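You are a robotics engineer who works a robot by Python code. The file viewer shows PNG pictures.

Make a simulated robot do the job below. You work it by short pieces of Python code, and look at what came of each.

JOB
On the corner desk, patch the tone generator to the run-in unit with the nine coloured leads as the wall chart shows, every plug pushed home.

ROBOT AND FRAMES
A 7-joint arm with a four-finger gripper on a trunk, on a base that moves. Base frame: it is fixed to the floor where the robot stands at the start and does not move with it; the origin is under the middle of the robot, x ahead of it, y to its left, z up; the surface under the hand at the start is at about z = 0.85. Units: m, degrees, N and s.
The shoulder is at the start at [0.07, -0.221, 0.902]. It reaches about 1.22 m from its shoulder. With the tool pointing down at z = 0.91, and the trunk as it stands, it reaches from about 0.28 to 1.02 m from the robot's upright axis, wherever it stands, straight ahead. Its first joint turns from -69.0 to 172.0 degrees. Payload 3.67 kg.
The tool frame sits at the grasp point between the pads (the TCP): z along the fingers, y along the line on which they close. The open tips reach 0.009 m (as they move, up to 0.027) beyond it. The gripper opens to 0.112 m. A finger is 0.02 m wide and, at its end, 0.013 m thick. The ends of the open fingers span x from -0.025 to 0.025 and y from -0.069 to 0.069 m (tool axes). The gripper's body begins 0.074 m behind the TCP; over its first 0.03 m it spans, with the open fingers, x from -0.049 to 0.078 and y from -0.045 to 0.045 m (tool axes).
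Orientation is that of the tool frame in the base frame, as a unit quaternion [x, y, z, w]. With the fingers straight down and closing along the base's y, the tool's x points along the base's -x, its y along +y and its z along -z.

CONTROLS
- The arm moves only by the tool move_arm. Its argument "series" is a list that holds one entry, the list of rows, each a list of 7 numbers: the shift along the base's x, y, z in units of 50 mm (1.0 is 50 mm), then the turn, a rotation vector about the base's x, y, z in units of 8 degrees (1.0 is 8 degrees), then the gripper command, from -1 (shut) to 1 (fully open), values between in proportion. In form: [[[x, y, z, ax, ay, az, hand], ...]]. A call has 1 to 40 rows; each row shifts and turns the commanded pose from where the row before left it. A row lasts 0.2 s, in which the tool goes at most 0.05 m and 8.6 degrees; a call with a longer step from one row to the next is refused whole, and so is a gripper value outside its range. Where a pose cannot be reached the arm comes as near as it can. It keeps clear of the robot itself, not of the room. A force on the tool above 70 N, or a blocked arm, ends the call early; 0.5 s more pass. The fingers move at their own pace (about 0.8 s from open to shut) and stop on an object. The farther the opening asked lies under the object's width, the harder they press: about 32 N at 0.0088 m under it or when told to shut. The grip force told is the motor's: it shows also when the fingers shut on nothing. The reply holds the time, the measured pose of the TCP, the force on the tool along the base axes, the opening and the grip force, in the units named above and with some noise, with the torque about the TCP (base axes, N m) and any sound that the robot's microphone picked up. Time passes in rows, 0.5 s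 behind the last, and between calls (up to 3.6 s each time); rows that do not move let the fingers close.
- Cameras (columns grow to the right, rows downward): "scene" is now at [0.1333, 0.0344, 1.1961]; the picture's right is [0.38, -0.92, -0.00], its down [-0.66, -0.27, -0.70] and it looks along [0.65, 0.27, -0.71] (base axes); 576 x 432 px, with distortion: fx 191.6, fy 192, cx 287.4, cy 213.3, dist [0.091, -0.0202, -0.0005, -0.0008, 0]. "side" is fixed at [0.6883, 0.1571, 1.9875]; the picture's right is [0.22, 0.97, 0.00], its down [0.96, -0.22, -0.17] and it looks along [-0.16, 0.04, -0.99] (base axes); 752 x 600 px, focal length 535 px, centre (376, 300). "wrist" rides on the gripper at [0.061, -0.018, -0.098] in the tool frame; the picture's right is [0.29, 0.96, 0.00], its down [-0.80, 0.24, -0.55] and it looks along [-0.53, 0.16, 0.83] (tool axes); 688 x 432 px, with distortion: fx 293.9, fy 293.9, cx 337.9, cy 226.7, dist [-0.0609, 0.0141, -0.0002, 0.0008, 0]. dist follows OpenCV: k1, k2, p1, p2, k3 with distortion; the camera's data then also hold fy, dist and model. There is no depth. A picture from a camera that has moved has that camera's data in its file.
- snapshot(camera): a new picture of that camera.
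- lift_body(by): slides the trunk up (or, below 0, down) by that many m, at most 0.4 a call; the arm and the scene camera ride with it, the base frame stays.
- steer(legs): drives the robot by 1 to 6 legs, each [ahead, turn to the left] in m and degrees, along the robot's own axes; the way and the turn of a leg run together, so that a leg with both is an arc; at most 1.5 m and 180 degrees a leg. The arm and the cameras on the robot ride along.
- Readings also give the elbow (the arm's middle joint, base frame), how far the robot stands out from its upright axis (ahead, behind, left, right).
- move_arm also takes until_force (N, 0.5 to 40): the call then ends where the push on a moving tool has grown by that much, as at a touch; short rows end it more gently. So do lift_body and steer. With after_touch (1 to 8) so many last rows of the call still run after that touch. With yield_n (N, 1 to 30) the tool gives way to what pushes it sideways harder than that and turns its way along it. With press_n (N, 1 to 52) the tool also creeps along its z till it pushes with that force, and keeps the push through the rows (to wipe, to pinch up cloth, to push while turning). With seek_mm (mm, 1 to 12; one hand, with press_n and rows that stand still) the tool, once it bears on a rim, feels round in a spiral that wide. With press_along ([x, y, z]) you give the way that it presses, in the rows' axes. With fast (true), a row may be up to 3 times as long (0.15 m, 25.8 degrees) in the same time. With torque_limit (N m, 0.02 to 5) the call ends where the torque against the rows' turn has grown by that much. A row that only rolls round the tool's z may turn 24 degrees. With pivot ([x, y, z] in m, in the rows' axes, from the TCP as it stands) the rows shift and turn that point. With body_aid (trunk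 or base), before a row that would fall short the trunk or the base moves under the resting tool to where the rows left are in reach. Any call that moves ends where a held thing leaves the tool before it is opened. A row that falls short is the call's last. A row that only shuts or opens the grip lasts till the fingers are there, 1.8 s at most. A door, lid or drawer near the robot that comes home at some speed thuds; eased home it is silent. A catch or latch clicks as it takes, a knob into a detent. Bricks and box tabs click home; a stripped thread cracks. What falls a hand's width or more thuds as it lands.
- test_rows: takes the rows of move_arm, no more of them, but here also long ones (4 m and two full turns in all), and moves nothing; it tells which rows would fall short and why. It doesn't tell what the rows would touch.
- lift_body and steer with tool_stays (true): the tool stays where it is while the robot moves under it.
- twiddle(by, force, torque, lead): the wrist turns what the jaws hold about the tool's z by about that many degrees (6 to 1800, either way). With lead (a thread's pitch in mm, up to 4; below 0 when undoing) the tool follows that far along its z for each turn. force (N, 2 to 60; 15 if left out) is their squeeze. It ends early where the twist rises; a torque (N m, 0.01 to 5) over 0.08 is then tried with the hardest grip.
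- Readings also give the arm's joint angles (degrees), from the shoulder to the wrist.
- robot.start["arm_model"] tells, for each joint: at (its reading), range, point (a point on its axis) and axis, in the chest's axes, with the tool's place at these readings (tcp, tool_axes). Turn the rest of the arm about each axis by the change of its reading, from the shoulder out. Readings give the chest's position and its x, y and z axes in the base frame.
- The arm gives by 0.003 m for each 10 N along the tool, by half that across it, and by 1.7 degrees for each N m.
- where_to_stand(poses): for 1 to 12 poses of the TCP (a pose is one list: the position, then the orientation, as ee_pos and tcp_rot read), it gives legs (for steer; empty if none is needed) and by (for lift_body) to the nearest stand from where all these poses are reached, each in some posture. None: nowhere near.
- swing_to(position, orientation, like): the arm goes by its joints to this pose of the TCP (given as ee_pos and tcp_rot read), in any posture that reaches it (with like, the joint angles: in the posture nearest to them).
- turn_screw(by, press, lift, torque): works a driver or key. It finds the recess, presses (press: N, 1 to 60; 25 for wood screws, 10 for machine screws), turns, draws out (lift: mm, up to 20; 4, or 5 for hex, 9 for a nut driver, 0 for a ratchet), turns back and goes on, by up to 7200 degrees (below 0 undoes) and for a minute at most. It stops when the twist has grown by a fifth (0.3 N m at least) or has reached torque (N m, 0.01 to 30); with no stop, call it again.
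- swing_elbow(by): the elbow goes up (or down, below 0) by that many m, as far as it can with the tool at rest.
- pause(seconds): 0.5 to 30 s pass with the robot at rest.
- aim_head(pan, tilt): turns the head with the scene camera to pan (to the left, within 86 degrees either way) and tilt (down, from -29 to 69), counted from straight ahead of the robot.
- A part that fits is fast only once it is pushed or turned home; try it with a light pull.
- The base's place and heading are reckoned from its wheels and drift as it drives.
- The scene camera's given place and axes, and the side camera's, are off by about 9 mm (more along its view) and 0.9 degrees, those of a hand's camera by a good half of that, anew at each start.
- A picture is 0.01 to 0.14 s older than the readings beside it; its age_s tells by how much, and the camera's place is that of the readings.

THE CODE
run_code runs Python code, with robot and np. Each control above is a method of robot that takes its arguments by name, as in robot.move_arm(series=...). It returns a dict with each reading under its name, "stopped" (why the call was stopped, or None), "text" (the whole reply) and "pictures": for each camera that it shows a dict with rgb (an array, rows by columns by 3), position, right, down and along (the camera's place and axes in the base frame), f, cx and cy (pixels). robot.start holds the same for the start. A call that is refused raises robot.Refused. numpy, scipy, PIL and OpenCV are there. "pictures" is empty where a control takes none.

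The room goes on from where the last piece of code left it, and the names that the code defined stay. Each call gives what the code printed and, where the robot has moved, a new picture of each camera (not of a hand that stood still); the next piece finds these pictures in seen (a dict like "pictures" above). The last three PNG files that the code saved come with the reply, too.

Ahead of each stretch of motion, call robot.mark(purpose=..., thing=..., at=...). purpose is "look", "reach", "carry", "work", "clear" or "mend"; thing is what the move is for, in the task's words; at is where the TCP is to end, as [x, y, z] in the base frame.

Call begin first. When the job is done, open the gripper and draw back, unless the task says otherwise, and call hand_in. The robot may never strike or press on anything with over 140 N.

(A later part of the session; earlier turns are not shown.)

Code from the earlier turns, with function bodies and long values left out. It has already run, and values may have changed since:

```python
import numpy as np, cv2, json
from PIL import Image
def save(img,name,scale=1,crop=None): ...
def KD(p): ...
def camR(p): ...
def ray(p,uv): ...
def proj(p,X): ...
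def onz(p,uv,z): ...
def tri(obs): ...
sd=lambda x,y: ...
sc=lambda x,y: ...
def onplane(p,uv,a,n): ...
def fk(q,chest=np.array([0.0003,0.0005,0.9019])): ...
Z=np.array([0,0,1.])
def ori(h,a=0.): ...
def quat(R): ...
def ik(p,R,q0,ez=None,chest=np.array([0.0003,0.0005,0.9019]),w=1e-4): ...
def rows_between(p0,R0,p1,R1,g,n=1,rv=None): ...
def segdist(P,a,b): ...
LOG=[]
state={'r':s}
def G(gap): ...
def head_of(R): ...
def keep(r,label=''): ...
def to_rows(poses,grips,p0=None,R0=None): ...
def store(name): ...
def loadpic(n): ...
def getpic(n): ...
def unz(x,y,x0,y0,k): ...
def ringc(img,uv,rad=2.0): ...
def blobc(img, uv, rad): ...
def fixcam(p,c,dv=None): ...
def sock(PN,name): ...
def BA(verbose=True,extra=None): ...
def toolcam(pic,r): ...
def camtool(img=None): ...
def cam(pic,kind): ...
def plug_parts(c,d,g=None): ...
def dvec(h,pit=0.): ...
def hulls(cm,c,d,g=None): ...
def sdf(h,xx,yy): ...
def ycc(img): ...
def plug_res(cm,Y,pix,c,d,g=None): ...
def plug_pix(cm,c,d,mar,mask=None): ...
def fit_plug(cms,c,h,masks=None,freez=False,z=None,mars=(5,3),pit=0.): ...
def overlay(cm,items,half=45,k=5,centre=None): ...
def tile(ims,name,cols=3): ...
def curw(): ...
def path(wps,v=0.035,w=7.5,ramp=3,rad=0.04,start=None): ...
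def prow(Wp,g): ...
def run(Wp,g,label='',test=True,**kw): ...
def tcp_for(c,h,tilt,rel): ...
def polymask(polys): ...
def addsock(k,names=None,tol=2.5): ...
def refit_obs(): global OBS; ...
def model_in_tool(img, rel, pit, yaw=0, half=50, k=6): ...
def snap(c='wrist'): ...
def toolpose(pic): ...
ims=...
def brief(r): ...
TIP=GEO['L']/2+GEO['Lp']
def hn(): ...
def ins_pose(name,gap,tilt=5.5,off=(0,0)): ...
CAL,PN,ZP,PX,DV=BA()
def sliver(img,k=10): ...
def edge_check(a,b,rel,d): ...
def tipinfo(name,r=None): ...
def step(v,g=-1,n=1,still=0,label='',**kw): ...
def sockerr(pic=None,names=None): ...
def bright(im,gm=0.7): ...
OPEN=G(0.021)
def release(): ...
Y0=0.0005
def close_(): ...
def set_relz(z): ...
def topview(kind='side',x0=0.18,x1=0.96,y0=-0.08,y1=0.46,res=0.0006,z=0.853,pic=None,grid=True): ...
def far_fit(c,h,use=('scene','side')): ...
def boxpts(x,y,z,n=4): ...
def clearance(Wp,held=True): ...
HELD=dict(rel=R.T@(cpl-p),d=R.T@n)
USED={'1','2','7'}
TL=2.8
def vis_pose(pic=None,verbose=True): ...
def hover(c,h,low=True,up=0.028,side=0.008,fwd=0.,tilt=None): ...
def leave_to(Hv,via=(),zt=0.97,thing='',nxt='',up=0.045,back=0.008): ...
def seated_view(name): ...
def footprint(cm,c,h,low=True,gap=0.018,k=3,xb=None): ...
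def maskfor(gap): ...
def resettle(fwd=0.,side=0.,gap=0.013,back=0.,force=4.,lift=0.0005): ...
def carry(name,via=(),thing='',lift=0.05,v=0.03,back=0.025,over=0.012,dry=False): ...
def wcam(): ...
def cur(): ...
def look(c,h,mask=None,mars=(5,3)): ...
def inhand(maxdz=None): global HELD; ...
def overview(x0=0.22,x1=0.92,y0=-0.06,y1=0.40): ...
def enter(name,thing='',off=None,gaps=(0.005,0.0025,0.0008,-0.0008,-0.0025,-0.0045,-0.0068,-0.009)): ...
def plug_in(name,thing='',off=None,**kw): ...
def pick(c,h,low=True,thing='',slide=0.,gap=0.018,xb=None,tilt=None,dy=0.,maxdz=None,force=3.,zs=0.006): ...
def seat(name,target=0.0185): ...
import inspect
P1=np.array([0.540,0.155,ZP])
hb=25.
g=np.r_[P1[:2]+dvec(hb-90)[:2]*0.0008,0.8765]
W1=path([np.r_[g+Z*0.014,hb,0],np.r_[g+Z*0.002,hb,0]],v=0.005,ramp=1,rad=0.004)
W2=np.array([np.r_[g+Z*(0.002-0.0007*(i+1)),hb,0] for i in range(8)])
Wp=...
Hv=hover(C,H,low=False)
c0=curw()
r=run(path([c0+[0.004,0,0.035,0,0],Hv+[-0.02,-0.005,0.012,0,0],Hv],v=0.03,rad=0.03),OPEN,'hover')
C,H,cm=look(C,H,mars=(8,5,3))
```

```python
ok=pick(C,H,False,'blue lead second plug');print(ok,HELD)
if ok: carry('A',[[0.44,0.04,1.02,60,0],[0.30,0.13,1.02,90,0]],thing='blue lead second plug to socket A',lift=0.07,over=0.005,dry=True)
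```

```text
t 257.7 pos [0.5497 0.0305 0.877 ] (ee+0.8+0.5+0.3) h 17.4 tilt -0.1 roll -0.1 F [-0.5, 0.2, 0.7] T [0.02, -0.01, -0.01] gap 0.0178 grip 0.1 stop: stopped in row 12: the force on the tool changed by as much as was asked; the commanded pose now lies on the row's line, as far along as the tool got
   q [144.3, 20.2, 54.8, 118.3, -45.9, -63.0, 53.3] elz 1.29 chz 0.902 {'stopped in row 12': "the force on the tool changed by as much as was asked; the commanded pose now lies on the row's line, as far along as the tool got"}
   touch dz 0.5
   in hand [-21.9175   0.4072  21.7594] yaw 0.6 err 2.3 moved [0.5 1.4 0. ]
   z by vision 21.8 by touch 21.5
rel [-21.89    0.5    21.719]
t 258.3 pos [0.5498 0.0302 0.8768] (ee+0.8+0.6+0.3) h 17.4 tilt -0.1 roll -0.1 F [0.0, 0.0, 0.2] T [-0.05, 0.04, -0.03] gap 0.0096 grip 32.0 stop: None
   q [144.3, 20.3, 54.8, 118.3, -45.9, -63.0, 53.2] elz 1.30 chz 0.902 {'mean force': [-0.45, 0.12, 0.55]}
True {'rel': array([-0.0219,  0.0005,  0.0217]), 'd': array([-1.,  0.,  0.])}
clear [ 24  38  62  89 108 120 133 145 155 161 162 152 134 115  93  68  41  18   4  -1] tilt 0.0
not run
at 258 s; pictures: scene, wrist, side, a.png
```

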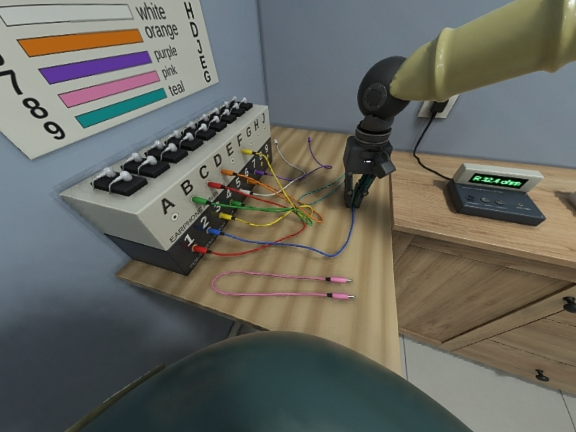

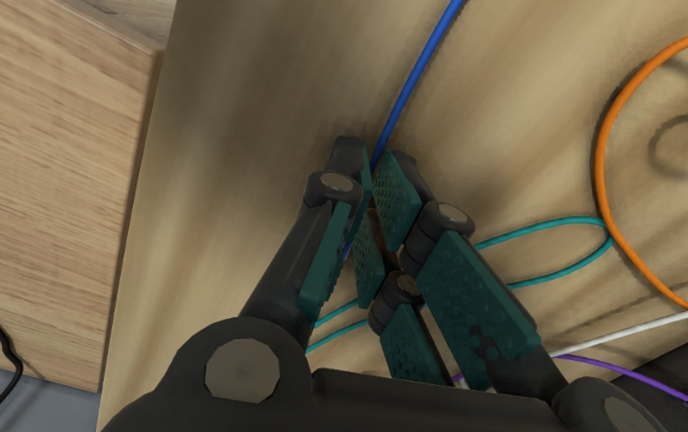

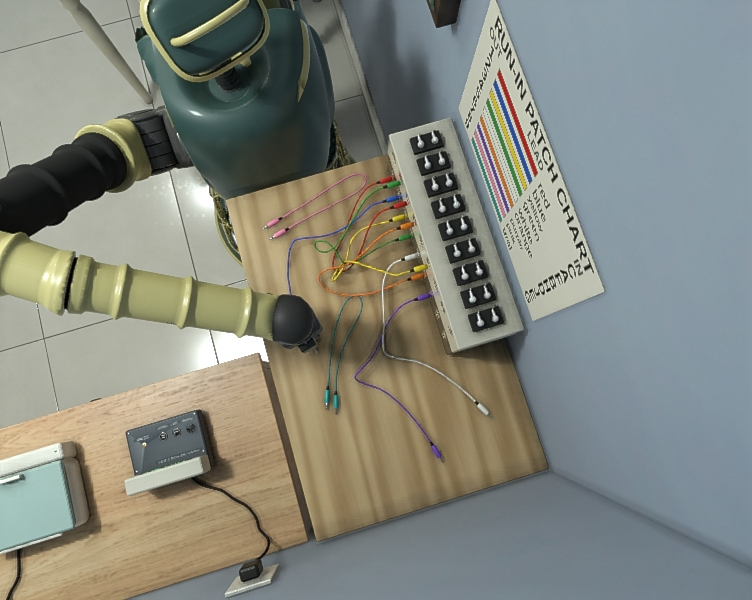

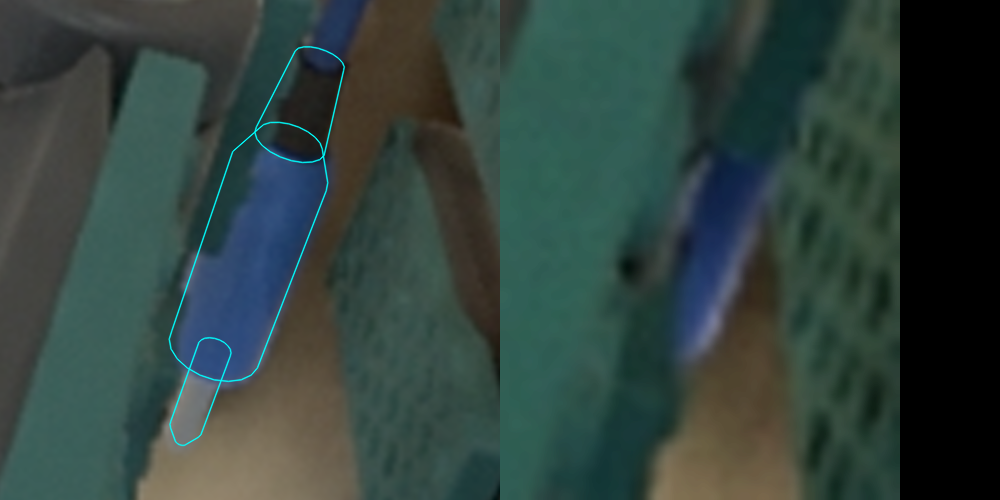

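```python
r=carry('A',[[0.45,0.07,1.03,55,0],[0.305,0.14,1.035,90,0]],thing='blue lead second plug to socket A',lift=0.07,over=0.005)
def eelog(names):
    n=dvec(hn());u=dvec(hn()-90);last=None
    for lab,rr in LOG:
        if lab.startswith('pre'): last=lab[3:]
        if last in names and (lab.startswith('pre') or lab in('enter','push','pull','pause')):
            e=np.array(rr['ee_pos'])-sock(PN,last);F=np.array(rr.get('mean force',rr['force']))
            print(last,lab,'ee n %.1f u %.1f z %.1f'%(e@n*1000,e@u*1000,e[2]*1000),'Fn %.1f Fu %.1f Fz %.1f'%(F@n,F@u,F[2]),np.round(rr['ft_torque'],2),rr.get('heard'))
eelog(('A','B'))
```

```text
clear [ 24  38  63  90 112 128 144 159 169 157 139 123 106  87  64  40  18   4  -1] tilt 0.0
t 262.5 pos [0.2651 0.2283 0.9963] (ee+0.5+0.6+0.5) h 94.1 tilt -0.2 roll 0.2 F [-0.5, -0.4, -0.2] T [-0.03, 0.0, 0.0] gap 0.0096 grip 31.6 stop: None
   q [146.2, 4.8, 91.5, 117.2, -35.2, -72.4, 9.8] elz 1.34 chz 0.903 {}
   no sockets seen
   tip depth -7.2 u -1.4 z -1.3 | Fn -0.4 Fu -0.5 Fz -0.2 Tu -0.03 Tz 0.00
B preB ee n -55.3 u 1.7 z 20.9 Fn -0.3 Fu 0.7 Fz -0.3 [-0.04 -0.04  0.01] None
B enter ee n -47.2 u 1.2 z 21.3 Fn -2.2 Fu 0.1 Fz -0.9 [-0.09  0.02  0.02] None
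B pause ee n -47.2 u 1.2 z 21.3 Fn -1.5 Fu -0.2 Fz -1.1 [-0.05 -0.01 -0.02] None
B enter ee n -39.7 u -0.3 z 20.9 Fn -4.1 Fu 0.7 Fz -2.1 [-0.17 -0.09 -0.06] None
B push ee n -32.7 u 0.1 z 20.7 Fn -16.7 Fu 2.5 Fz -1.6 [-0.42 -0.03 -0.1 ] snap
B pull ee n -33.1 u -0.1 z 20.2 Fn 4.1 Fu 3.1 Fz -2.6 [ 0.04 -0.13 -0.19] None
A preA ee n -55.2 u -0.4 z 21.0 Fn -0.4 Fu -0.5 Fz -0.2 [-0.03  0.    0.  ] None
at 262 s; pictures: scene, wrist, side, a.png
```

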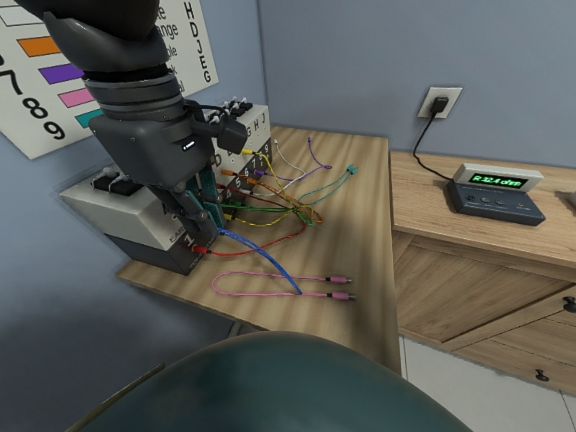

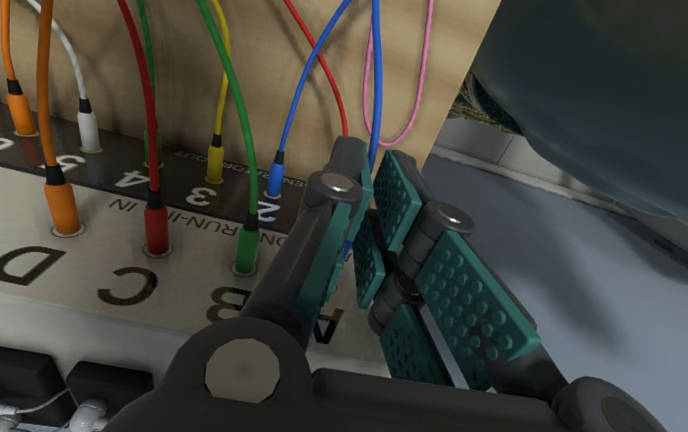

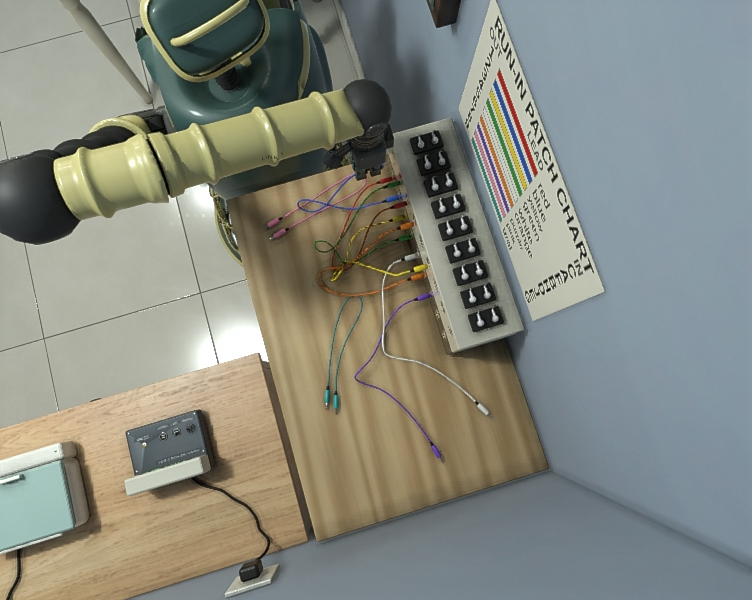

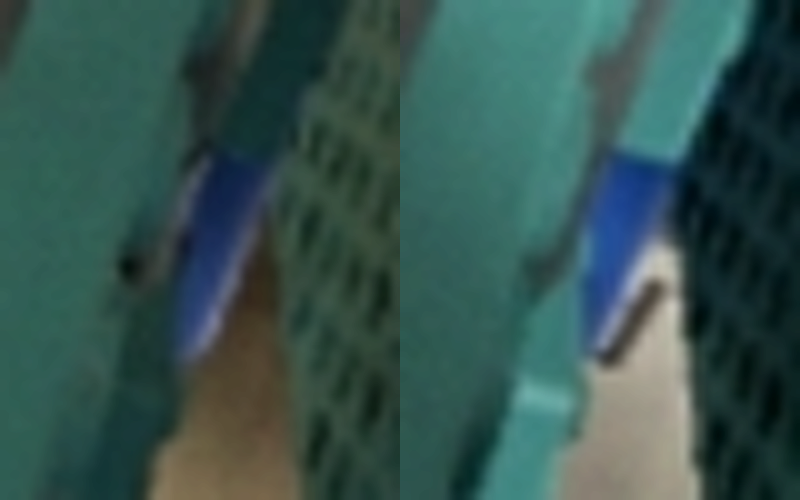

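```python
n=dvec(hn());u=dvec(hn()-90);o=sock(PN,'A')
def truecam(pic,p,R):
    cm=cam(pic,'wrist');p0,R0=toolpose(pic);dR=R@R0.T;M=dR@camR(cm)
    return dict(cm,position=p+R@camtool()['position'],right=M[:,0],down=M[:,1],along=M[:,2])
def ortho(cm,u0=-0.01,u1=0.21,z0=-0.10,z1=0.04,res=0.0002):
    U,Zz=np.meshgrid(np.arange(u0,u1,res),np.arange(z1,z0,-res));X=o+U[...,None]*u+Zz[...,None]*Z
    P=proj(cm,X.reshape(-1,3)).reshape(*U.shape,2).astype(np.float32)
    return cv2.remap(cm['rgb'],P[...,0],P[...,1],cv2.INTER_CUBIC)
rB=[rr for lab,rr in LOG if lab=='preB'][0]
sv=state['r'];USED.discard('B');state['r']=rB;state['target']='B'
picB=rB['pictures']['wrist'];pB,RB=vis_pose(picB);USED.add('B');state['r']=sv;state['target']='A'
cB=truecam(picB,pB,RB)
picA=snap();pA,RA=vis_pose(picA);cA=truecam(picA,pA,RA)
ims=[]
for c_ in(cB,cA):
    im=bright(ortho(c_)).copy()
    for nme in 'ABCDE12345':
        e=sock(PN,nme)-o;cv2.circle(im,(int(round((e@u+0.01)/0.0002*8)),int(round((0.04-e[2])/0.0002*8))),int(0.0068/0.0002*8),(0,255,255),1,cv2.LINE_AA,3)
    ims.append(im)
Image.fromarray(np.vstack(ims)).save('b.png')
```

```text
Traceback (most recent call last):
  File "code91", line 11, in <module>
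    picB=rB['pictures']['wrist'];pB,RB=vis_pose(picB);USED.add('B');state['r']=sv;state['target']='A'
         ~~~~~~~~~~~~~~^^^^^^^^^
KeyError: 'wrist'
at 262 s; pictures: none, as the robot has not moved
```

```python
USED.add('B');state['r']=sv;state['target']='A'
picB=state['relpic'];cB=truecam(picB,*state['relpose'])
picA=snap();pA,RA=vis_pose(picA);cA=truecam(picA,pA,RA)
ims=[]
for c_ in(cB,cA):
    im=bright(ortho(c_)).copy()
    for nme in 'ABCDE12345':
        e=sock(PN,nme)-o;cv2.circle(im,(int(round((e@u+0.01)/0.0002*8)),int(round((0.04-e[2])/0.0002*8))),int(0.0068/0.0002*8),(0,255,255),1,cv2.LINE_AA,3)
    ims.append(im)
Image.fromarray(np.vstack(ims)).save('b.png');print(state['r']['time'] if 'time' in state['r'] else state['r'].keys())
```

```text
no sockets seen
dict_keys(['stopped', 'text', 't', 'ee_pos', 'tcp_rot', 'force', 'ft_torque', 'finger_gap', 'grip_force', 'joint angles', 'elbow', "joints allow a turn about the tool's z of", 'trunk travel left (down, up)', 'robot x, y, heading', 'stands out', 'chest position', 'chest axes', 'head pan, tilt', 'pictures'])
at 262 s; pictures: b.png
```

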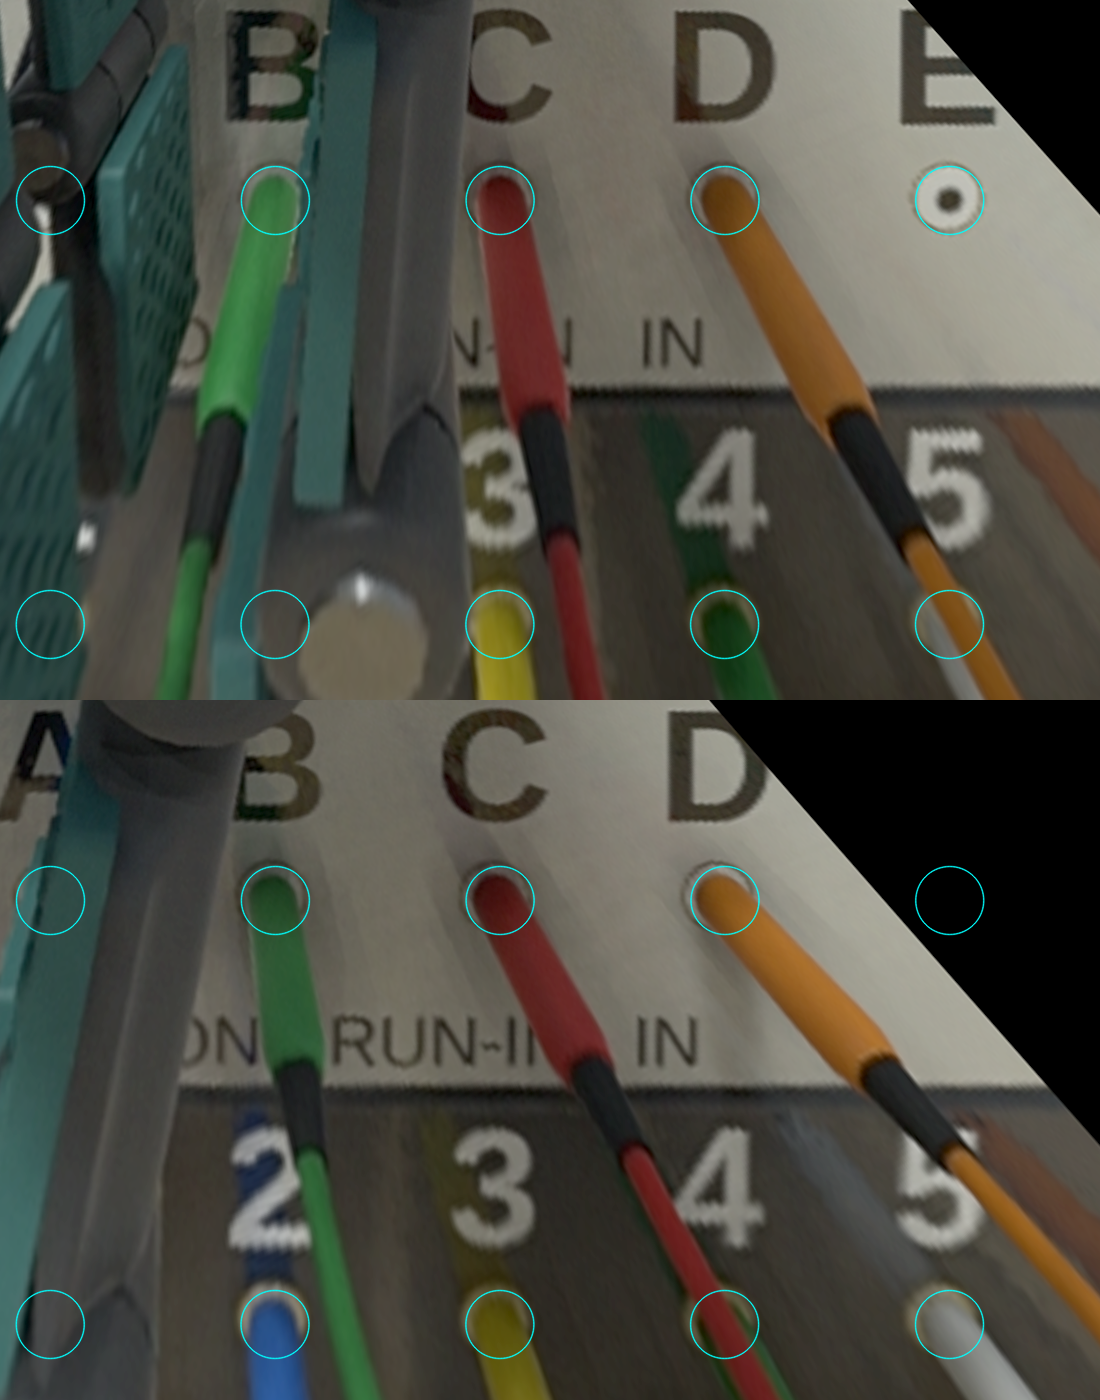

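```python
RES=0.0002
def patch(cm,uc,zc,hu,hz):
    U,Zz=np.meshgrid(np.arange(-hu,hu+1e-9,RES)+uc,zc-np.arange(-hz,hz+1e-9,RES));X=sock(PN,'A')+U[...,None]*dvec(hn()-90)+Zz[...,None]*Z
    P=proj(cm,X.reshape(-1,3)).reshape(*U.shape,2).astype(np.float32)
    g=cv2.remap(cm['rgb'].max(2).astype(np.float32),P[...,0],P[...,1],cv2.INTER_CUBIC)
    return cv2.GaussianBlur(g,(0,0),1.5)
MARKS=[]   # (name,uc,zc,hu,hz,template)
def addmark(cm,name,x0,x1,y0,y1):
    uc=(x0+x1)/2*RES-0.01;zc=0.04-(y0+y1)/2*RES;hu=(x1-x0)/2*RES;hz=(y1-y0)/2*RES
    MARKS.append((name,uc,zc,hu,hz,patch(cm,uc,zc,hu,hz)))
for a in(('B',262,322,4,130),('C',480,560,4,130),('D',664,770,30,130),('IN',632,712,310,374),('4',690,776,424,556),('3',476,520,424,556)): addmark(cB,*a)
def markobs(cm0):
    ob=[]
    for name,uc,zc,hu,hz,T in MARKS:
        m=0.003;S=patch(cm0,uc,zc,hu+m,hz+m);res=cv2.matchTemplate(S,T,cv2.TM_CCOEFF_NORMED);j,i=np.unravel_index(res.argmax(),res.shape)
        if res.max()<0.8 or not(0<i<res.shape[1]-1 and 0<j<res.shape[0]-1): continue
        sub=lambda a,b,c:0.5*(a-c)/(a-2*b+c)
        du=(i+sub(*res[j,i-1:i+2]))*RES-m;dz=-((j+sub(*res[j-1:j+2,i]))*RES-m)
        X=sock(PN,'A')+uc*dvec(hn()-90)+zc*Z
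        ob.append((name,X,proj(cm0,X+du*dvec(hn()-90)+dz*Z),res.max()))
    return ob
src=inspect.getsource(vis_pose).replace("    if not ob:\n","    if len(ob)<2: ob+=markobs(cm0)\n    if not ob:\n")
exec(src)
for k in range(3):
    pA,RA=vis_pose(snap());tip=pA+RA@(HELD['rel']+HELD['d']*TIP)-sock(PN,'A');print('tip n u z',(np.array([tip@n,tip@u,tip[2]])*1000).round(1))
```

```text
vis: cam->true [1.3 0.4 0.7] ee->true [ 0.4 -0.8 -0.2] [('C', [-0.2, -0.1]), ('D', [-0.0, -0.0]), ('IN', [0.0, 0.1]), ('4', [0.1, 0.1]), ('3', [0.1, -0.0])]
tip n u z [-7.5 -0.6 -1.1]
   vis: cam->true [1.3 0.4 0.7] ee->true [ 0.4 -0.8 -0.2] [('C', [-0.2, -0.1]), ('D', [-0.0, -0.0]), ('IN', [0.0, 0.1]), ('4', [0.1, 0.1]), ('3', [0.1, -0.0])]
tip n u z [-7.5 -0.6 -1.1]
   vis: cam->true [1.3 0.4 0.7] ee->true [ 0.4 -0.8 -0.2] [('C', [-0.2, -0.1]), ('D', [-0.0, -0.0]), ('IN', [0.0, 0.1]), ('4', [0.1, 0.1]), ('3', [0.1, -0.0])]
tip n u z [-7.5 -0.6 -1.1]
at 262 s; pictures: none, as the robot has not moved
```

```python
state['vkey']=None
ok=plug_in('A','blue lead second plug into socket A',off=(-0.0002,-0.0012))
overview(0.15,0.85,-0.08,0.36)
```

```text
t 264.4 pos [0.2648 0.2428 0.9969] (ee+0.2+1.4-0.2) h 94.2 tilt -0.1 roll -0.2 F [0.4, -1.4, -0.9] T [-0.09, 0.03, -0.01] gap 0.0096 grip 32.2 stop: None
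   q [146.7, 3.0, 91.3, 115.6, -35.3, -72.1, 9.8] elz 1.34 chz 0.903 {}
   tip depth 7.4 u -0.6 z -0.7 | Fn -1.4 Fu 0.3 Fz -0.9 Tu -0.09 Tz -0.01
   tip depth 7.4 u -0.6 z -0.7 | Fn -1.4 Fu 0.3 Fz -0.9 Tu -0.09 Tz -0.01
t 265.9 pos [0.2646 0.2498 0.9965] (ee+0.4+0.4+0.7) h 94.2 tilt -0.4 roll -0.2 F [1.7, -13.4, 1.0] T [-0.26, -0.03, 0.02] gap 0.0096 grip 31.8 stop: None
   q [146.4, 2.1, 91.6, 114.7, -35.6, -72.6, 10.2] elz 1.34 chz 0.901 {'mean force': [1.42, -13.84, 0.91], 'heard': 'snap'}
   tip depth 14.2 u -0.3 z -1.3 | Fn -13.9 Fu 0.4 Fz 0.9 Tu -0.26 Tz 0.02
t 267.0 pos [0.2646 0.2498 0.9962] (ee+0.5+0.3+0.8) h 94.2 tilt 0.0 roll -0.2 F [0.1, 4.7, -2.3] T [-0.04, 0.0, -0.06] gap 0.0096 grip 31.7 stop: None
   q [146.4, 2.5, 91.6, 115.0, -35.7, -72.2, 10.2] elz 1.34 chz 0.902 {'mean force': [-0.96, 2.79, -2.78]}
   tip depth 14.4 u -0.3 z -1.2 | Fn 2.9 Fu -0.8 Fz -2.8 Tu -0.04 Tz -0.06
HOME
at 267 s; pictures: scene, wrist, side, a.png, b.png, c.png
```

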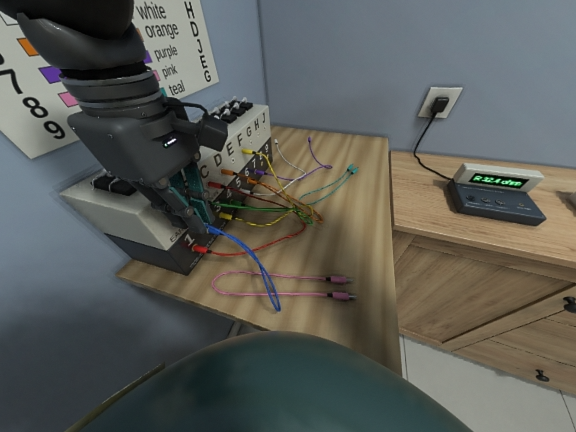

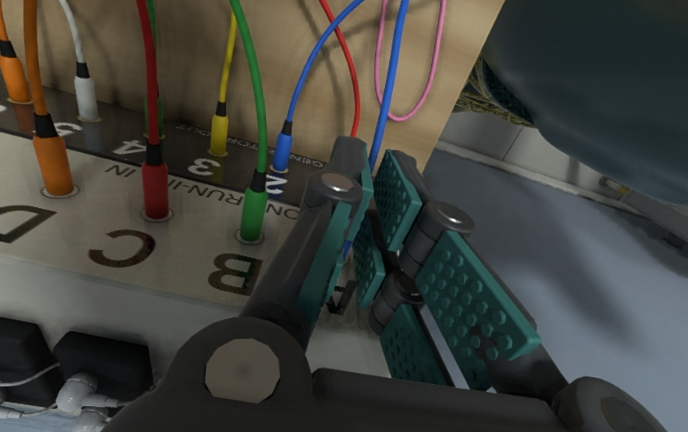

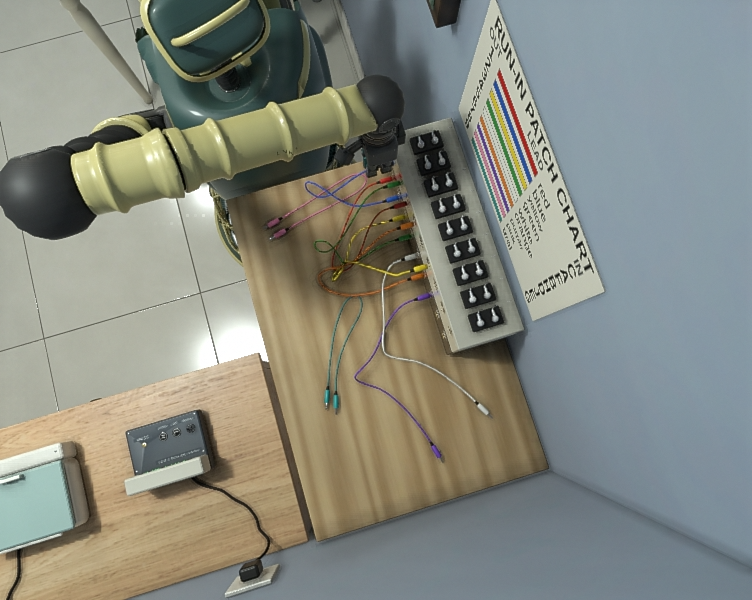

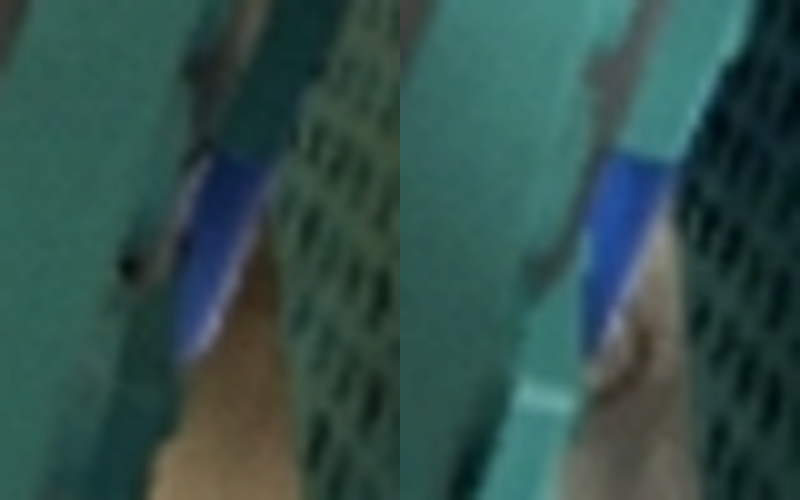

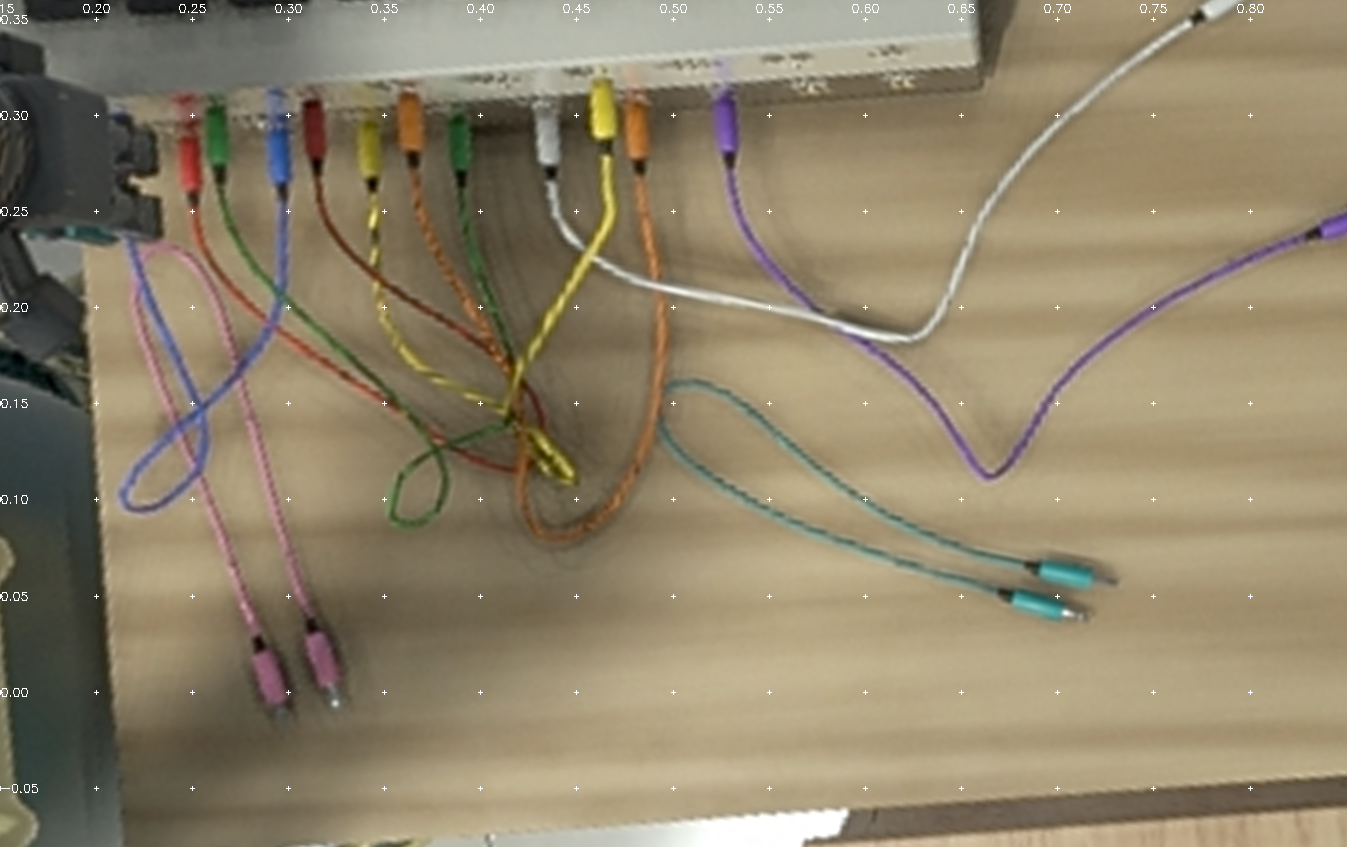

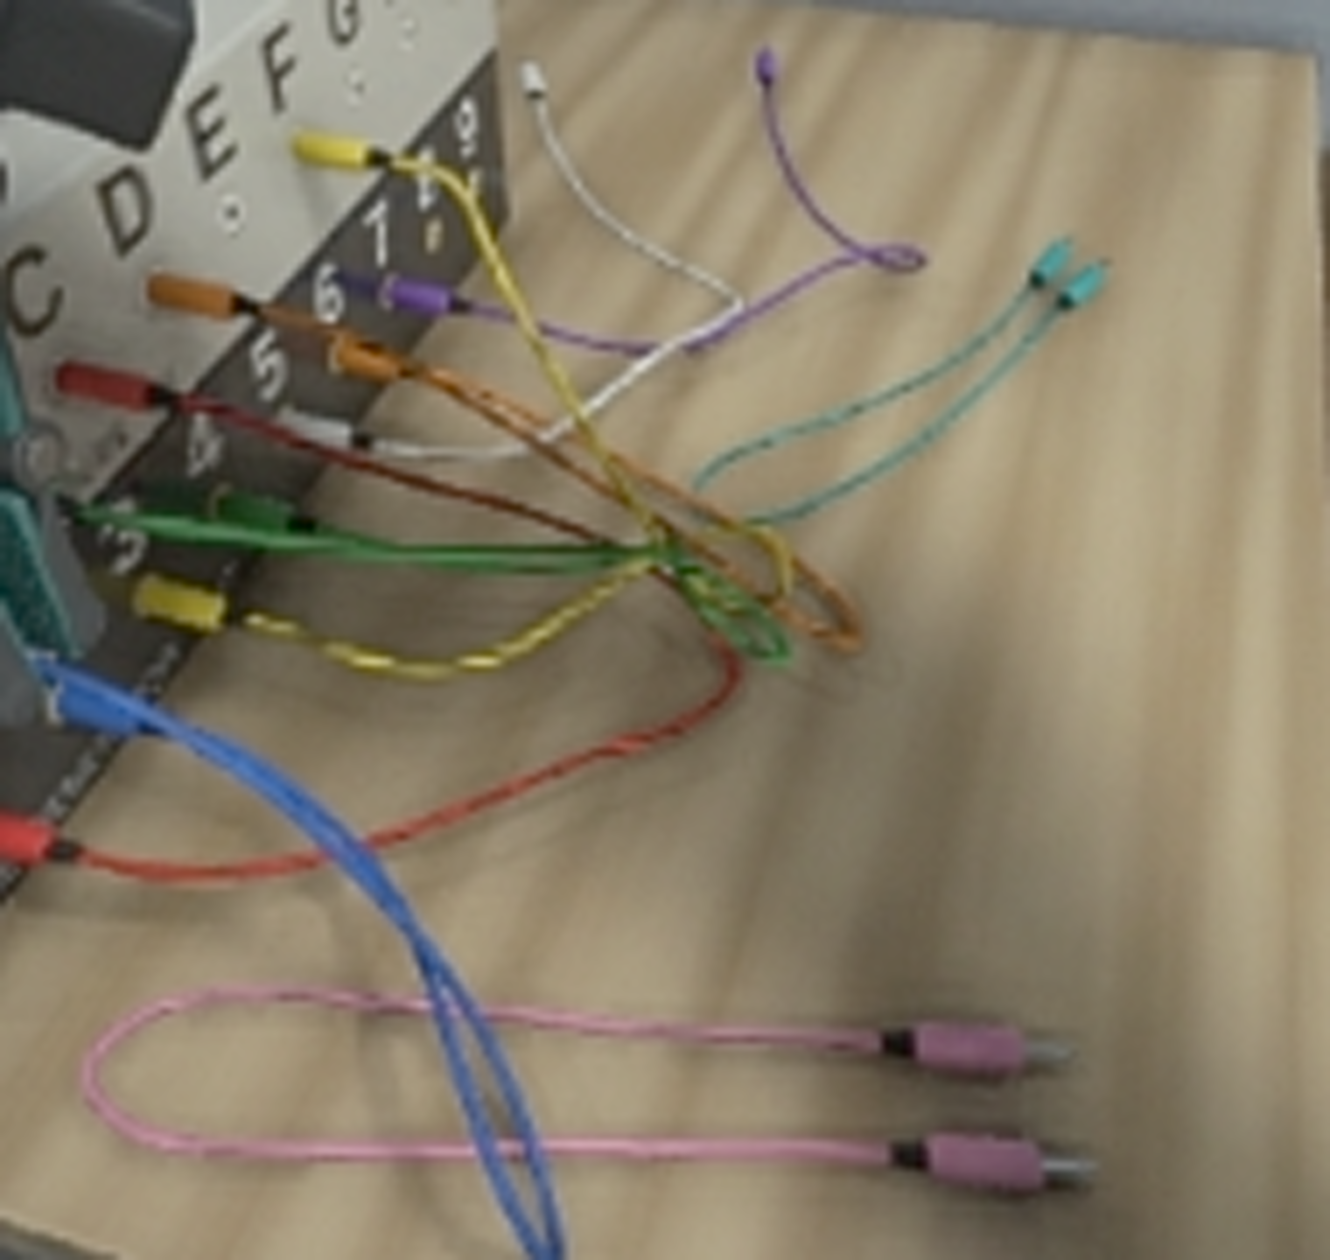

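```python
T1,h1=far_fit([0.704,0.061],-10);T2,h2=far_fit([0.690,0.045],-14)
print('T1 in T2 frame',(T1-T2)@dvec(h2),(T1-T2)@dvec(h2+90))
print(TL,Y0,OPEN)
Image.fromarray(topview(x0=0.48,x1=0.76,y0=0.0,y1=0.2,res=0.0002)).save('b.png')
```

```text
far fit [0.7025 0.062  0.8553] h -10.6 err 5.5
far fit [0.6885 0.0463 0.8553] h -18.0 err 5.7
T1 in T2 frame 0.008444088290707384 0.01930142864367889
2.8 0.0005 -0.625
at 267 s; pictures: b.png
```

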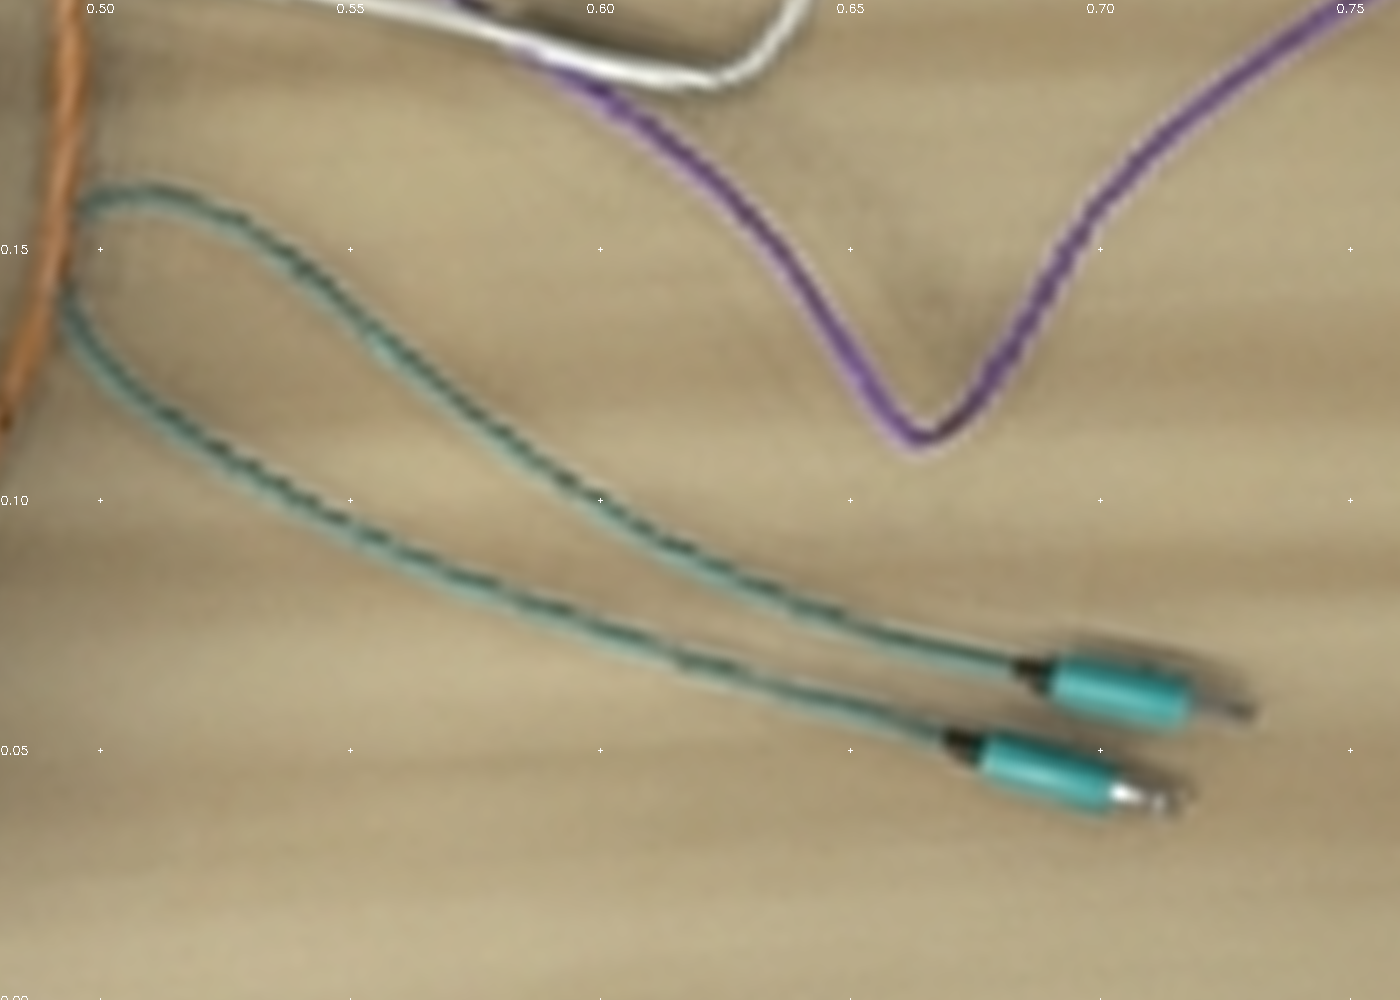

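```python
hL=-18.;CL=T2-0.086*dvec(hL)   # pseudo plug place for the landing
Hv=hover(CL,hL,low=False,up=0.028,side=0.006)
r=leave_to(Hv,via=[[0.38,0.17,1.045,60,0]],zt=0.985,thing='blue lead second plug',nxt='teal lead first plug',up=0.04)
cm,p,R=wcam()
tile([footprint(cm,CL,hL,False,gap=0.012,k=3),seated_view('A')],'a.png')
```

```text
clear [  9  15  29  44  59  74  87  99 111 119 126 135 145 146 140 131 106  74  54  47]
t 268.0 pos [0.2648 0.2497 0.996 ] (ee+0.4+0.3+0.8) h 94.2 tilt 0.1 roll -0.2 F [0.1, 0.2, -0.3] T [-0.02, 0.02, 0.02] gap 0.02 grip 0.0 stop: None
   q [146.4, 2.4, 91.6, 115.0, -35.7, -72.1, 10.1] elz 1.34 chz 0.902 {'mean force': [-0.11, 0.13, -0.32]}
t 272.5 pos [0.5833 0.0729 0.9049] (ee+0.3+1.0+0.7) h -17.8 tilt -0.2 roll 0.2 F [0.4, 0.2, -0.1] T [-0.02, 0.0, -0.02] gap 0.02 grip 0.0 stop: None
   q [152.0, 8.9, 45.9, 110.1, -30.1, -58.9, 74.9] elz 1.35 chz 0.901 {}
at 273 s; pictures: scene, wrist, side, a.png
```

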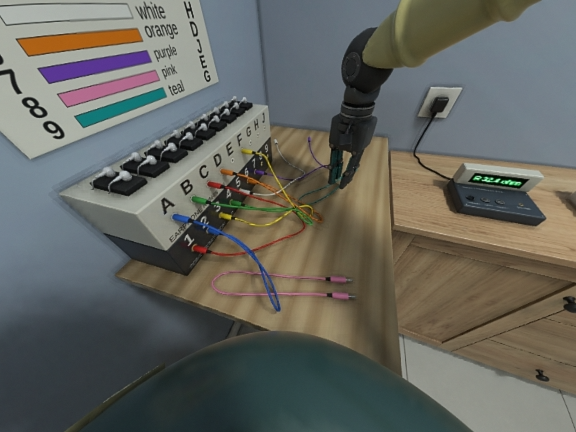

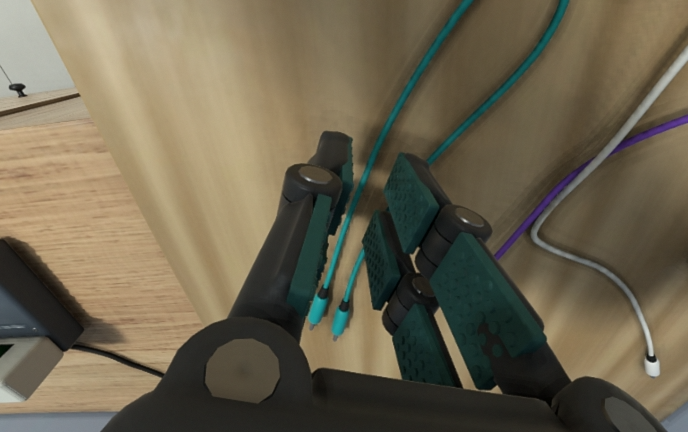

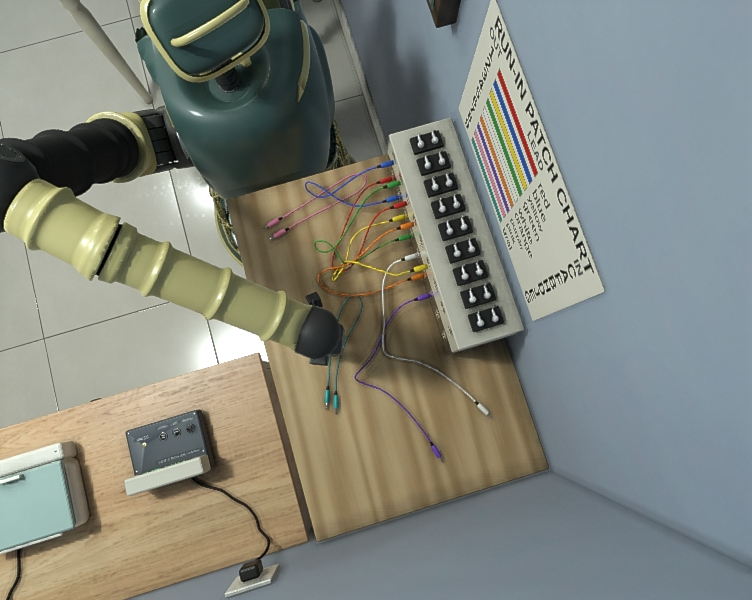

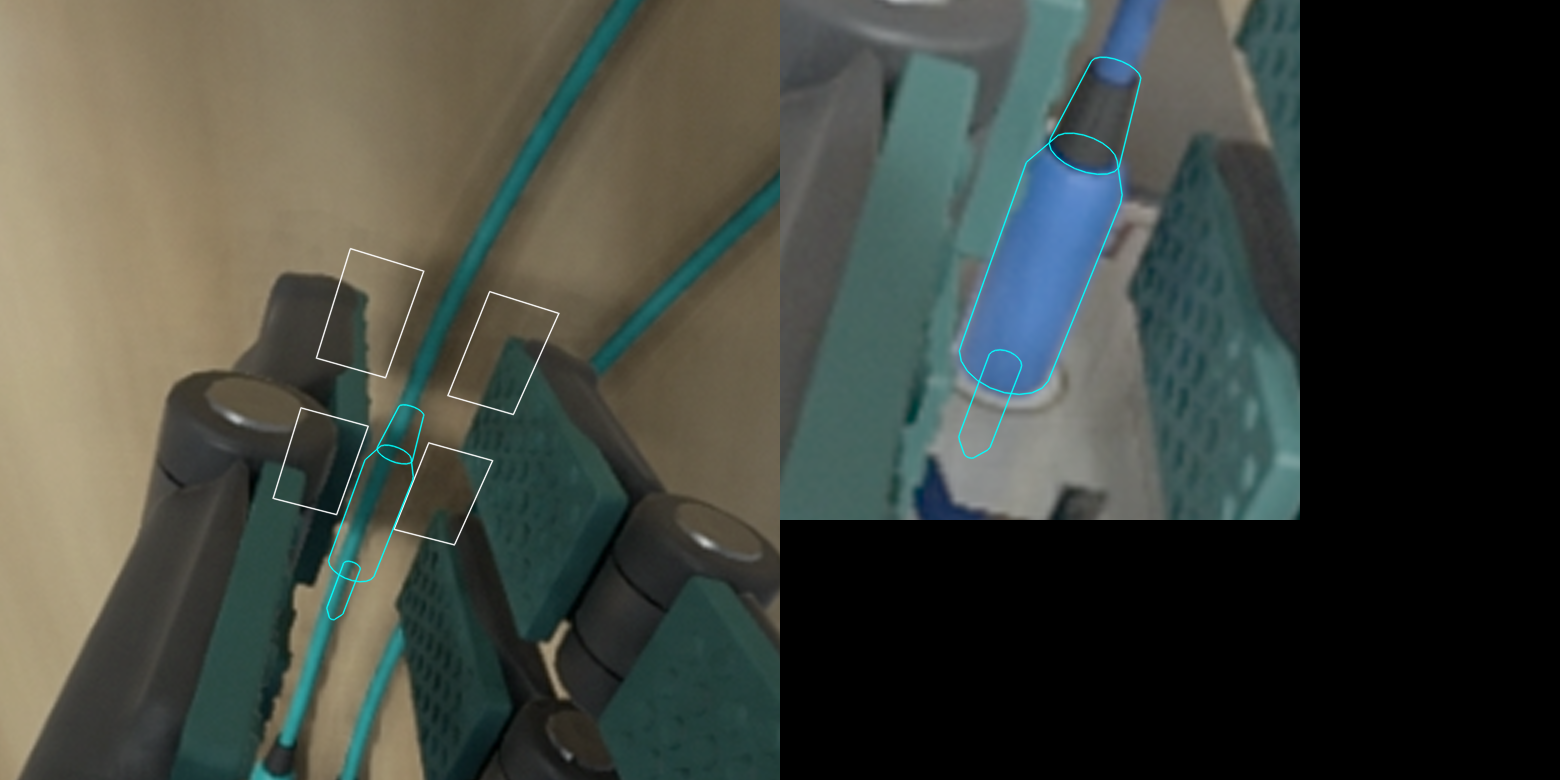

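```python
T2,h2,cm=look(T2,h2);f=dvec(hL);lft=dvec(hL+90)
g=CL-f*0.029-lft*0.0025;g[2]=0.8765
W1=path([np.r_[g+Z*0.014,hL,0],np.r_[g+Z*0.002,hL,0]],v=0.006,ramp=1,rad=0.004)
W2=np.array([np.r_[g+Z*(0.002-0.0007*(i+1)),hL,0] for i in range(8)])
robot.mark(purpose='reach',thing='teal lead first plug',at=tcp_for(T2,h2,TL,[-0.029,Y0,0.024]).tolist())
r=keep(robot.move_arm(series=[prow(np.vstack([W1,W2]),G(0.011))],until_force=3.),'touch');state['h']=hL
z0=cur()[0][2];print('z',z0)
if z0<0.8778:
    e=T2-f*0.050+lft*0.001;e[2]=z0+0.0007;c0=curw()
    Wp=path([c0+np.r_[f*0.008+lft*0.002+Z*0.0007,0,0],np.r_[e,hL,0]],v=0.012,ramp=2,rad=0.005)
    gs=[G(min(0.023,0.017+0.006*i)) for i in range(len(Wp))]
    r=run(Wp,gs,'slide',test=False)
    T2b,h2b,cm=look(T2,h2,mars=(8,5,3))
    tile([footprint(cm,T2b,h2b,True,k=3)],'a.png')
```

```text
plug [0.6894 0.0466 0.8553] h -17.1 err 3.9 moved [0.9 0.3 0. ] in tool [-0.1093  0.0072  0.0494]
t 275.8 pos [0.5792 0.0792 0.8768] (ee+0.2-0.1+0.3) h -18.4 tilt 0.1 roll -0.2 F [0.1, 0.6, 2.4] T [0.04, 0.05, 0.02] gap 0.0107 grip 0.4 stop: stopped in row 13: the force on the tool changed by as much as was asked; the commanded pose now lies on the row's line, as far along as the tool got
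   q [150.9, 7.3, 45.3, 111.6, -31.1, -55.9, 76.8] elz 1.34 chz 0.901 {'stopped in row 13': "the force on the tool changed by as much as was asked; the commanded pose now lies on the row's line, as far along as the tool got"}
z 0.8767687029538765
t 277.6 pos [0.6417 0.0632 0.8769] (ee-0.6+0.4+0.6) h -17.9 tilt 0.1 roll 0.0 F [-0.1, -0.9, 0.8] T [0.01, 0.01, -0.02] gap 0.0227 grip 0.0 stop: None
   q [147.0, 8.0, 43.2, 104.9, -32.6, -58.5, 72.1] elz 1.32 chz 0.901 {}
plug [0.6907 0.0458 0.8553] h -16.9 err 6.1 moved [ 1.3 -0.8  0. ] in tool [-0.0519 -0.0015  0.0218]
at 278 s; pictures: scene, wrist, side, a.png
```

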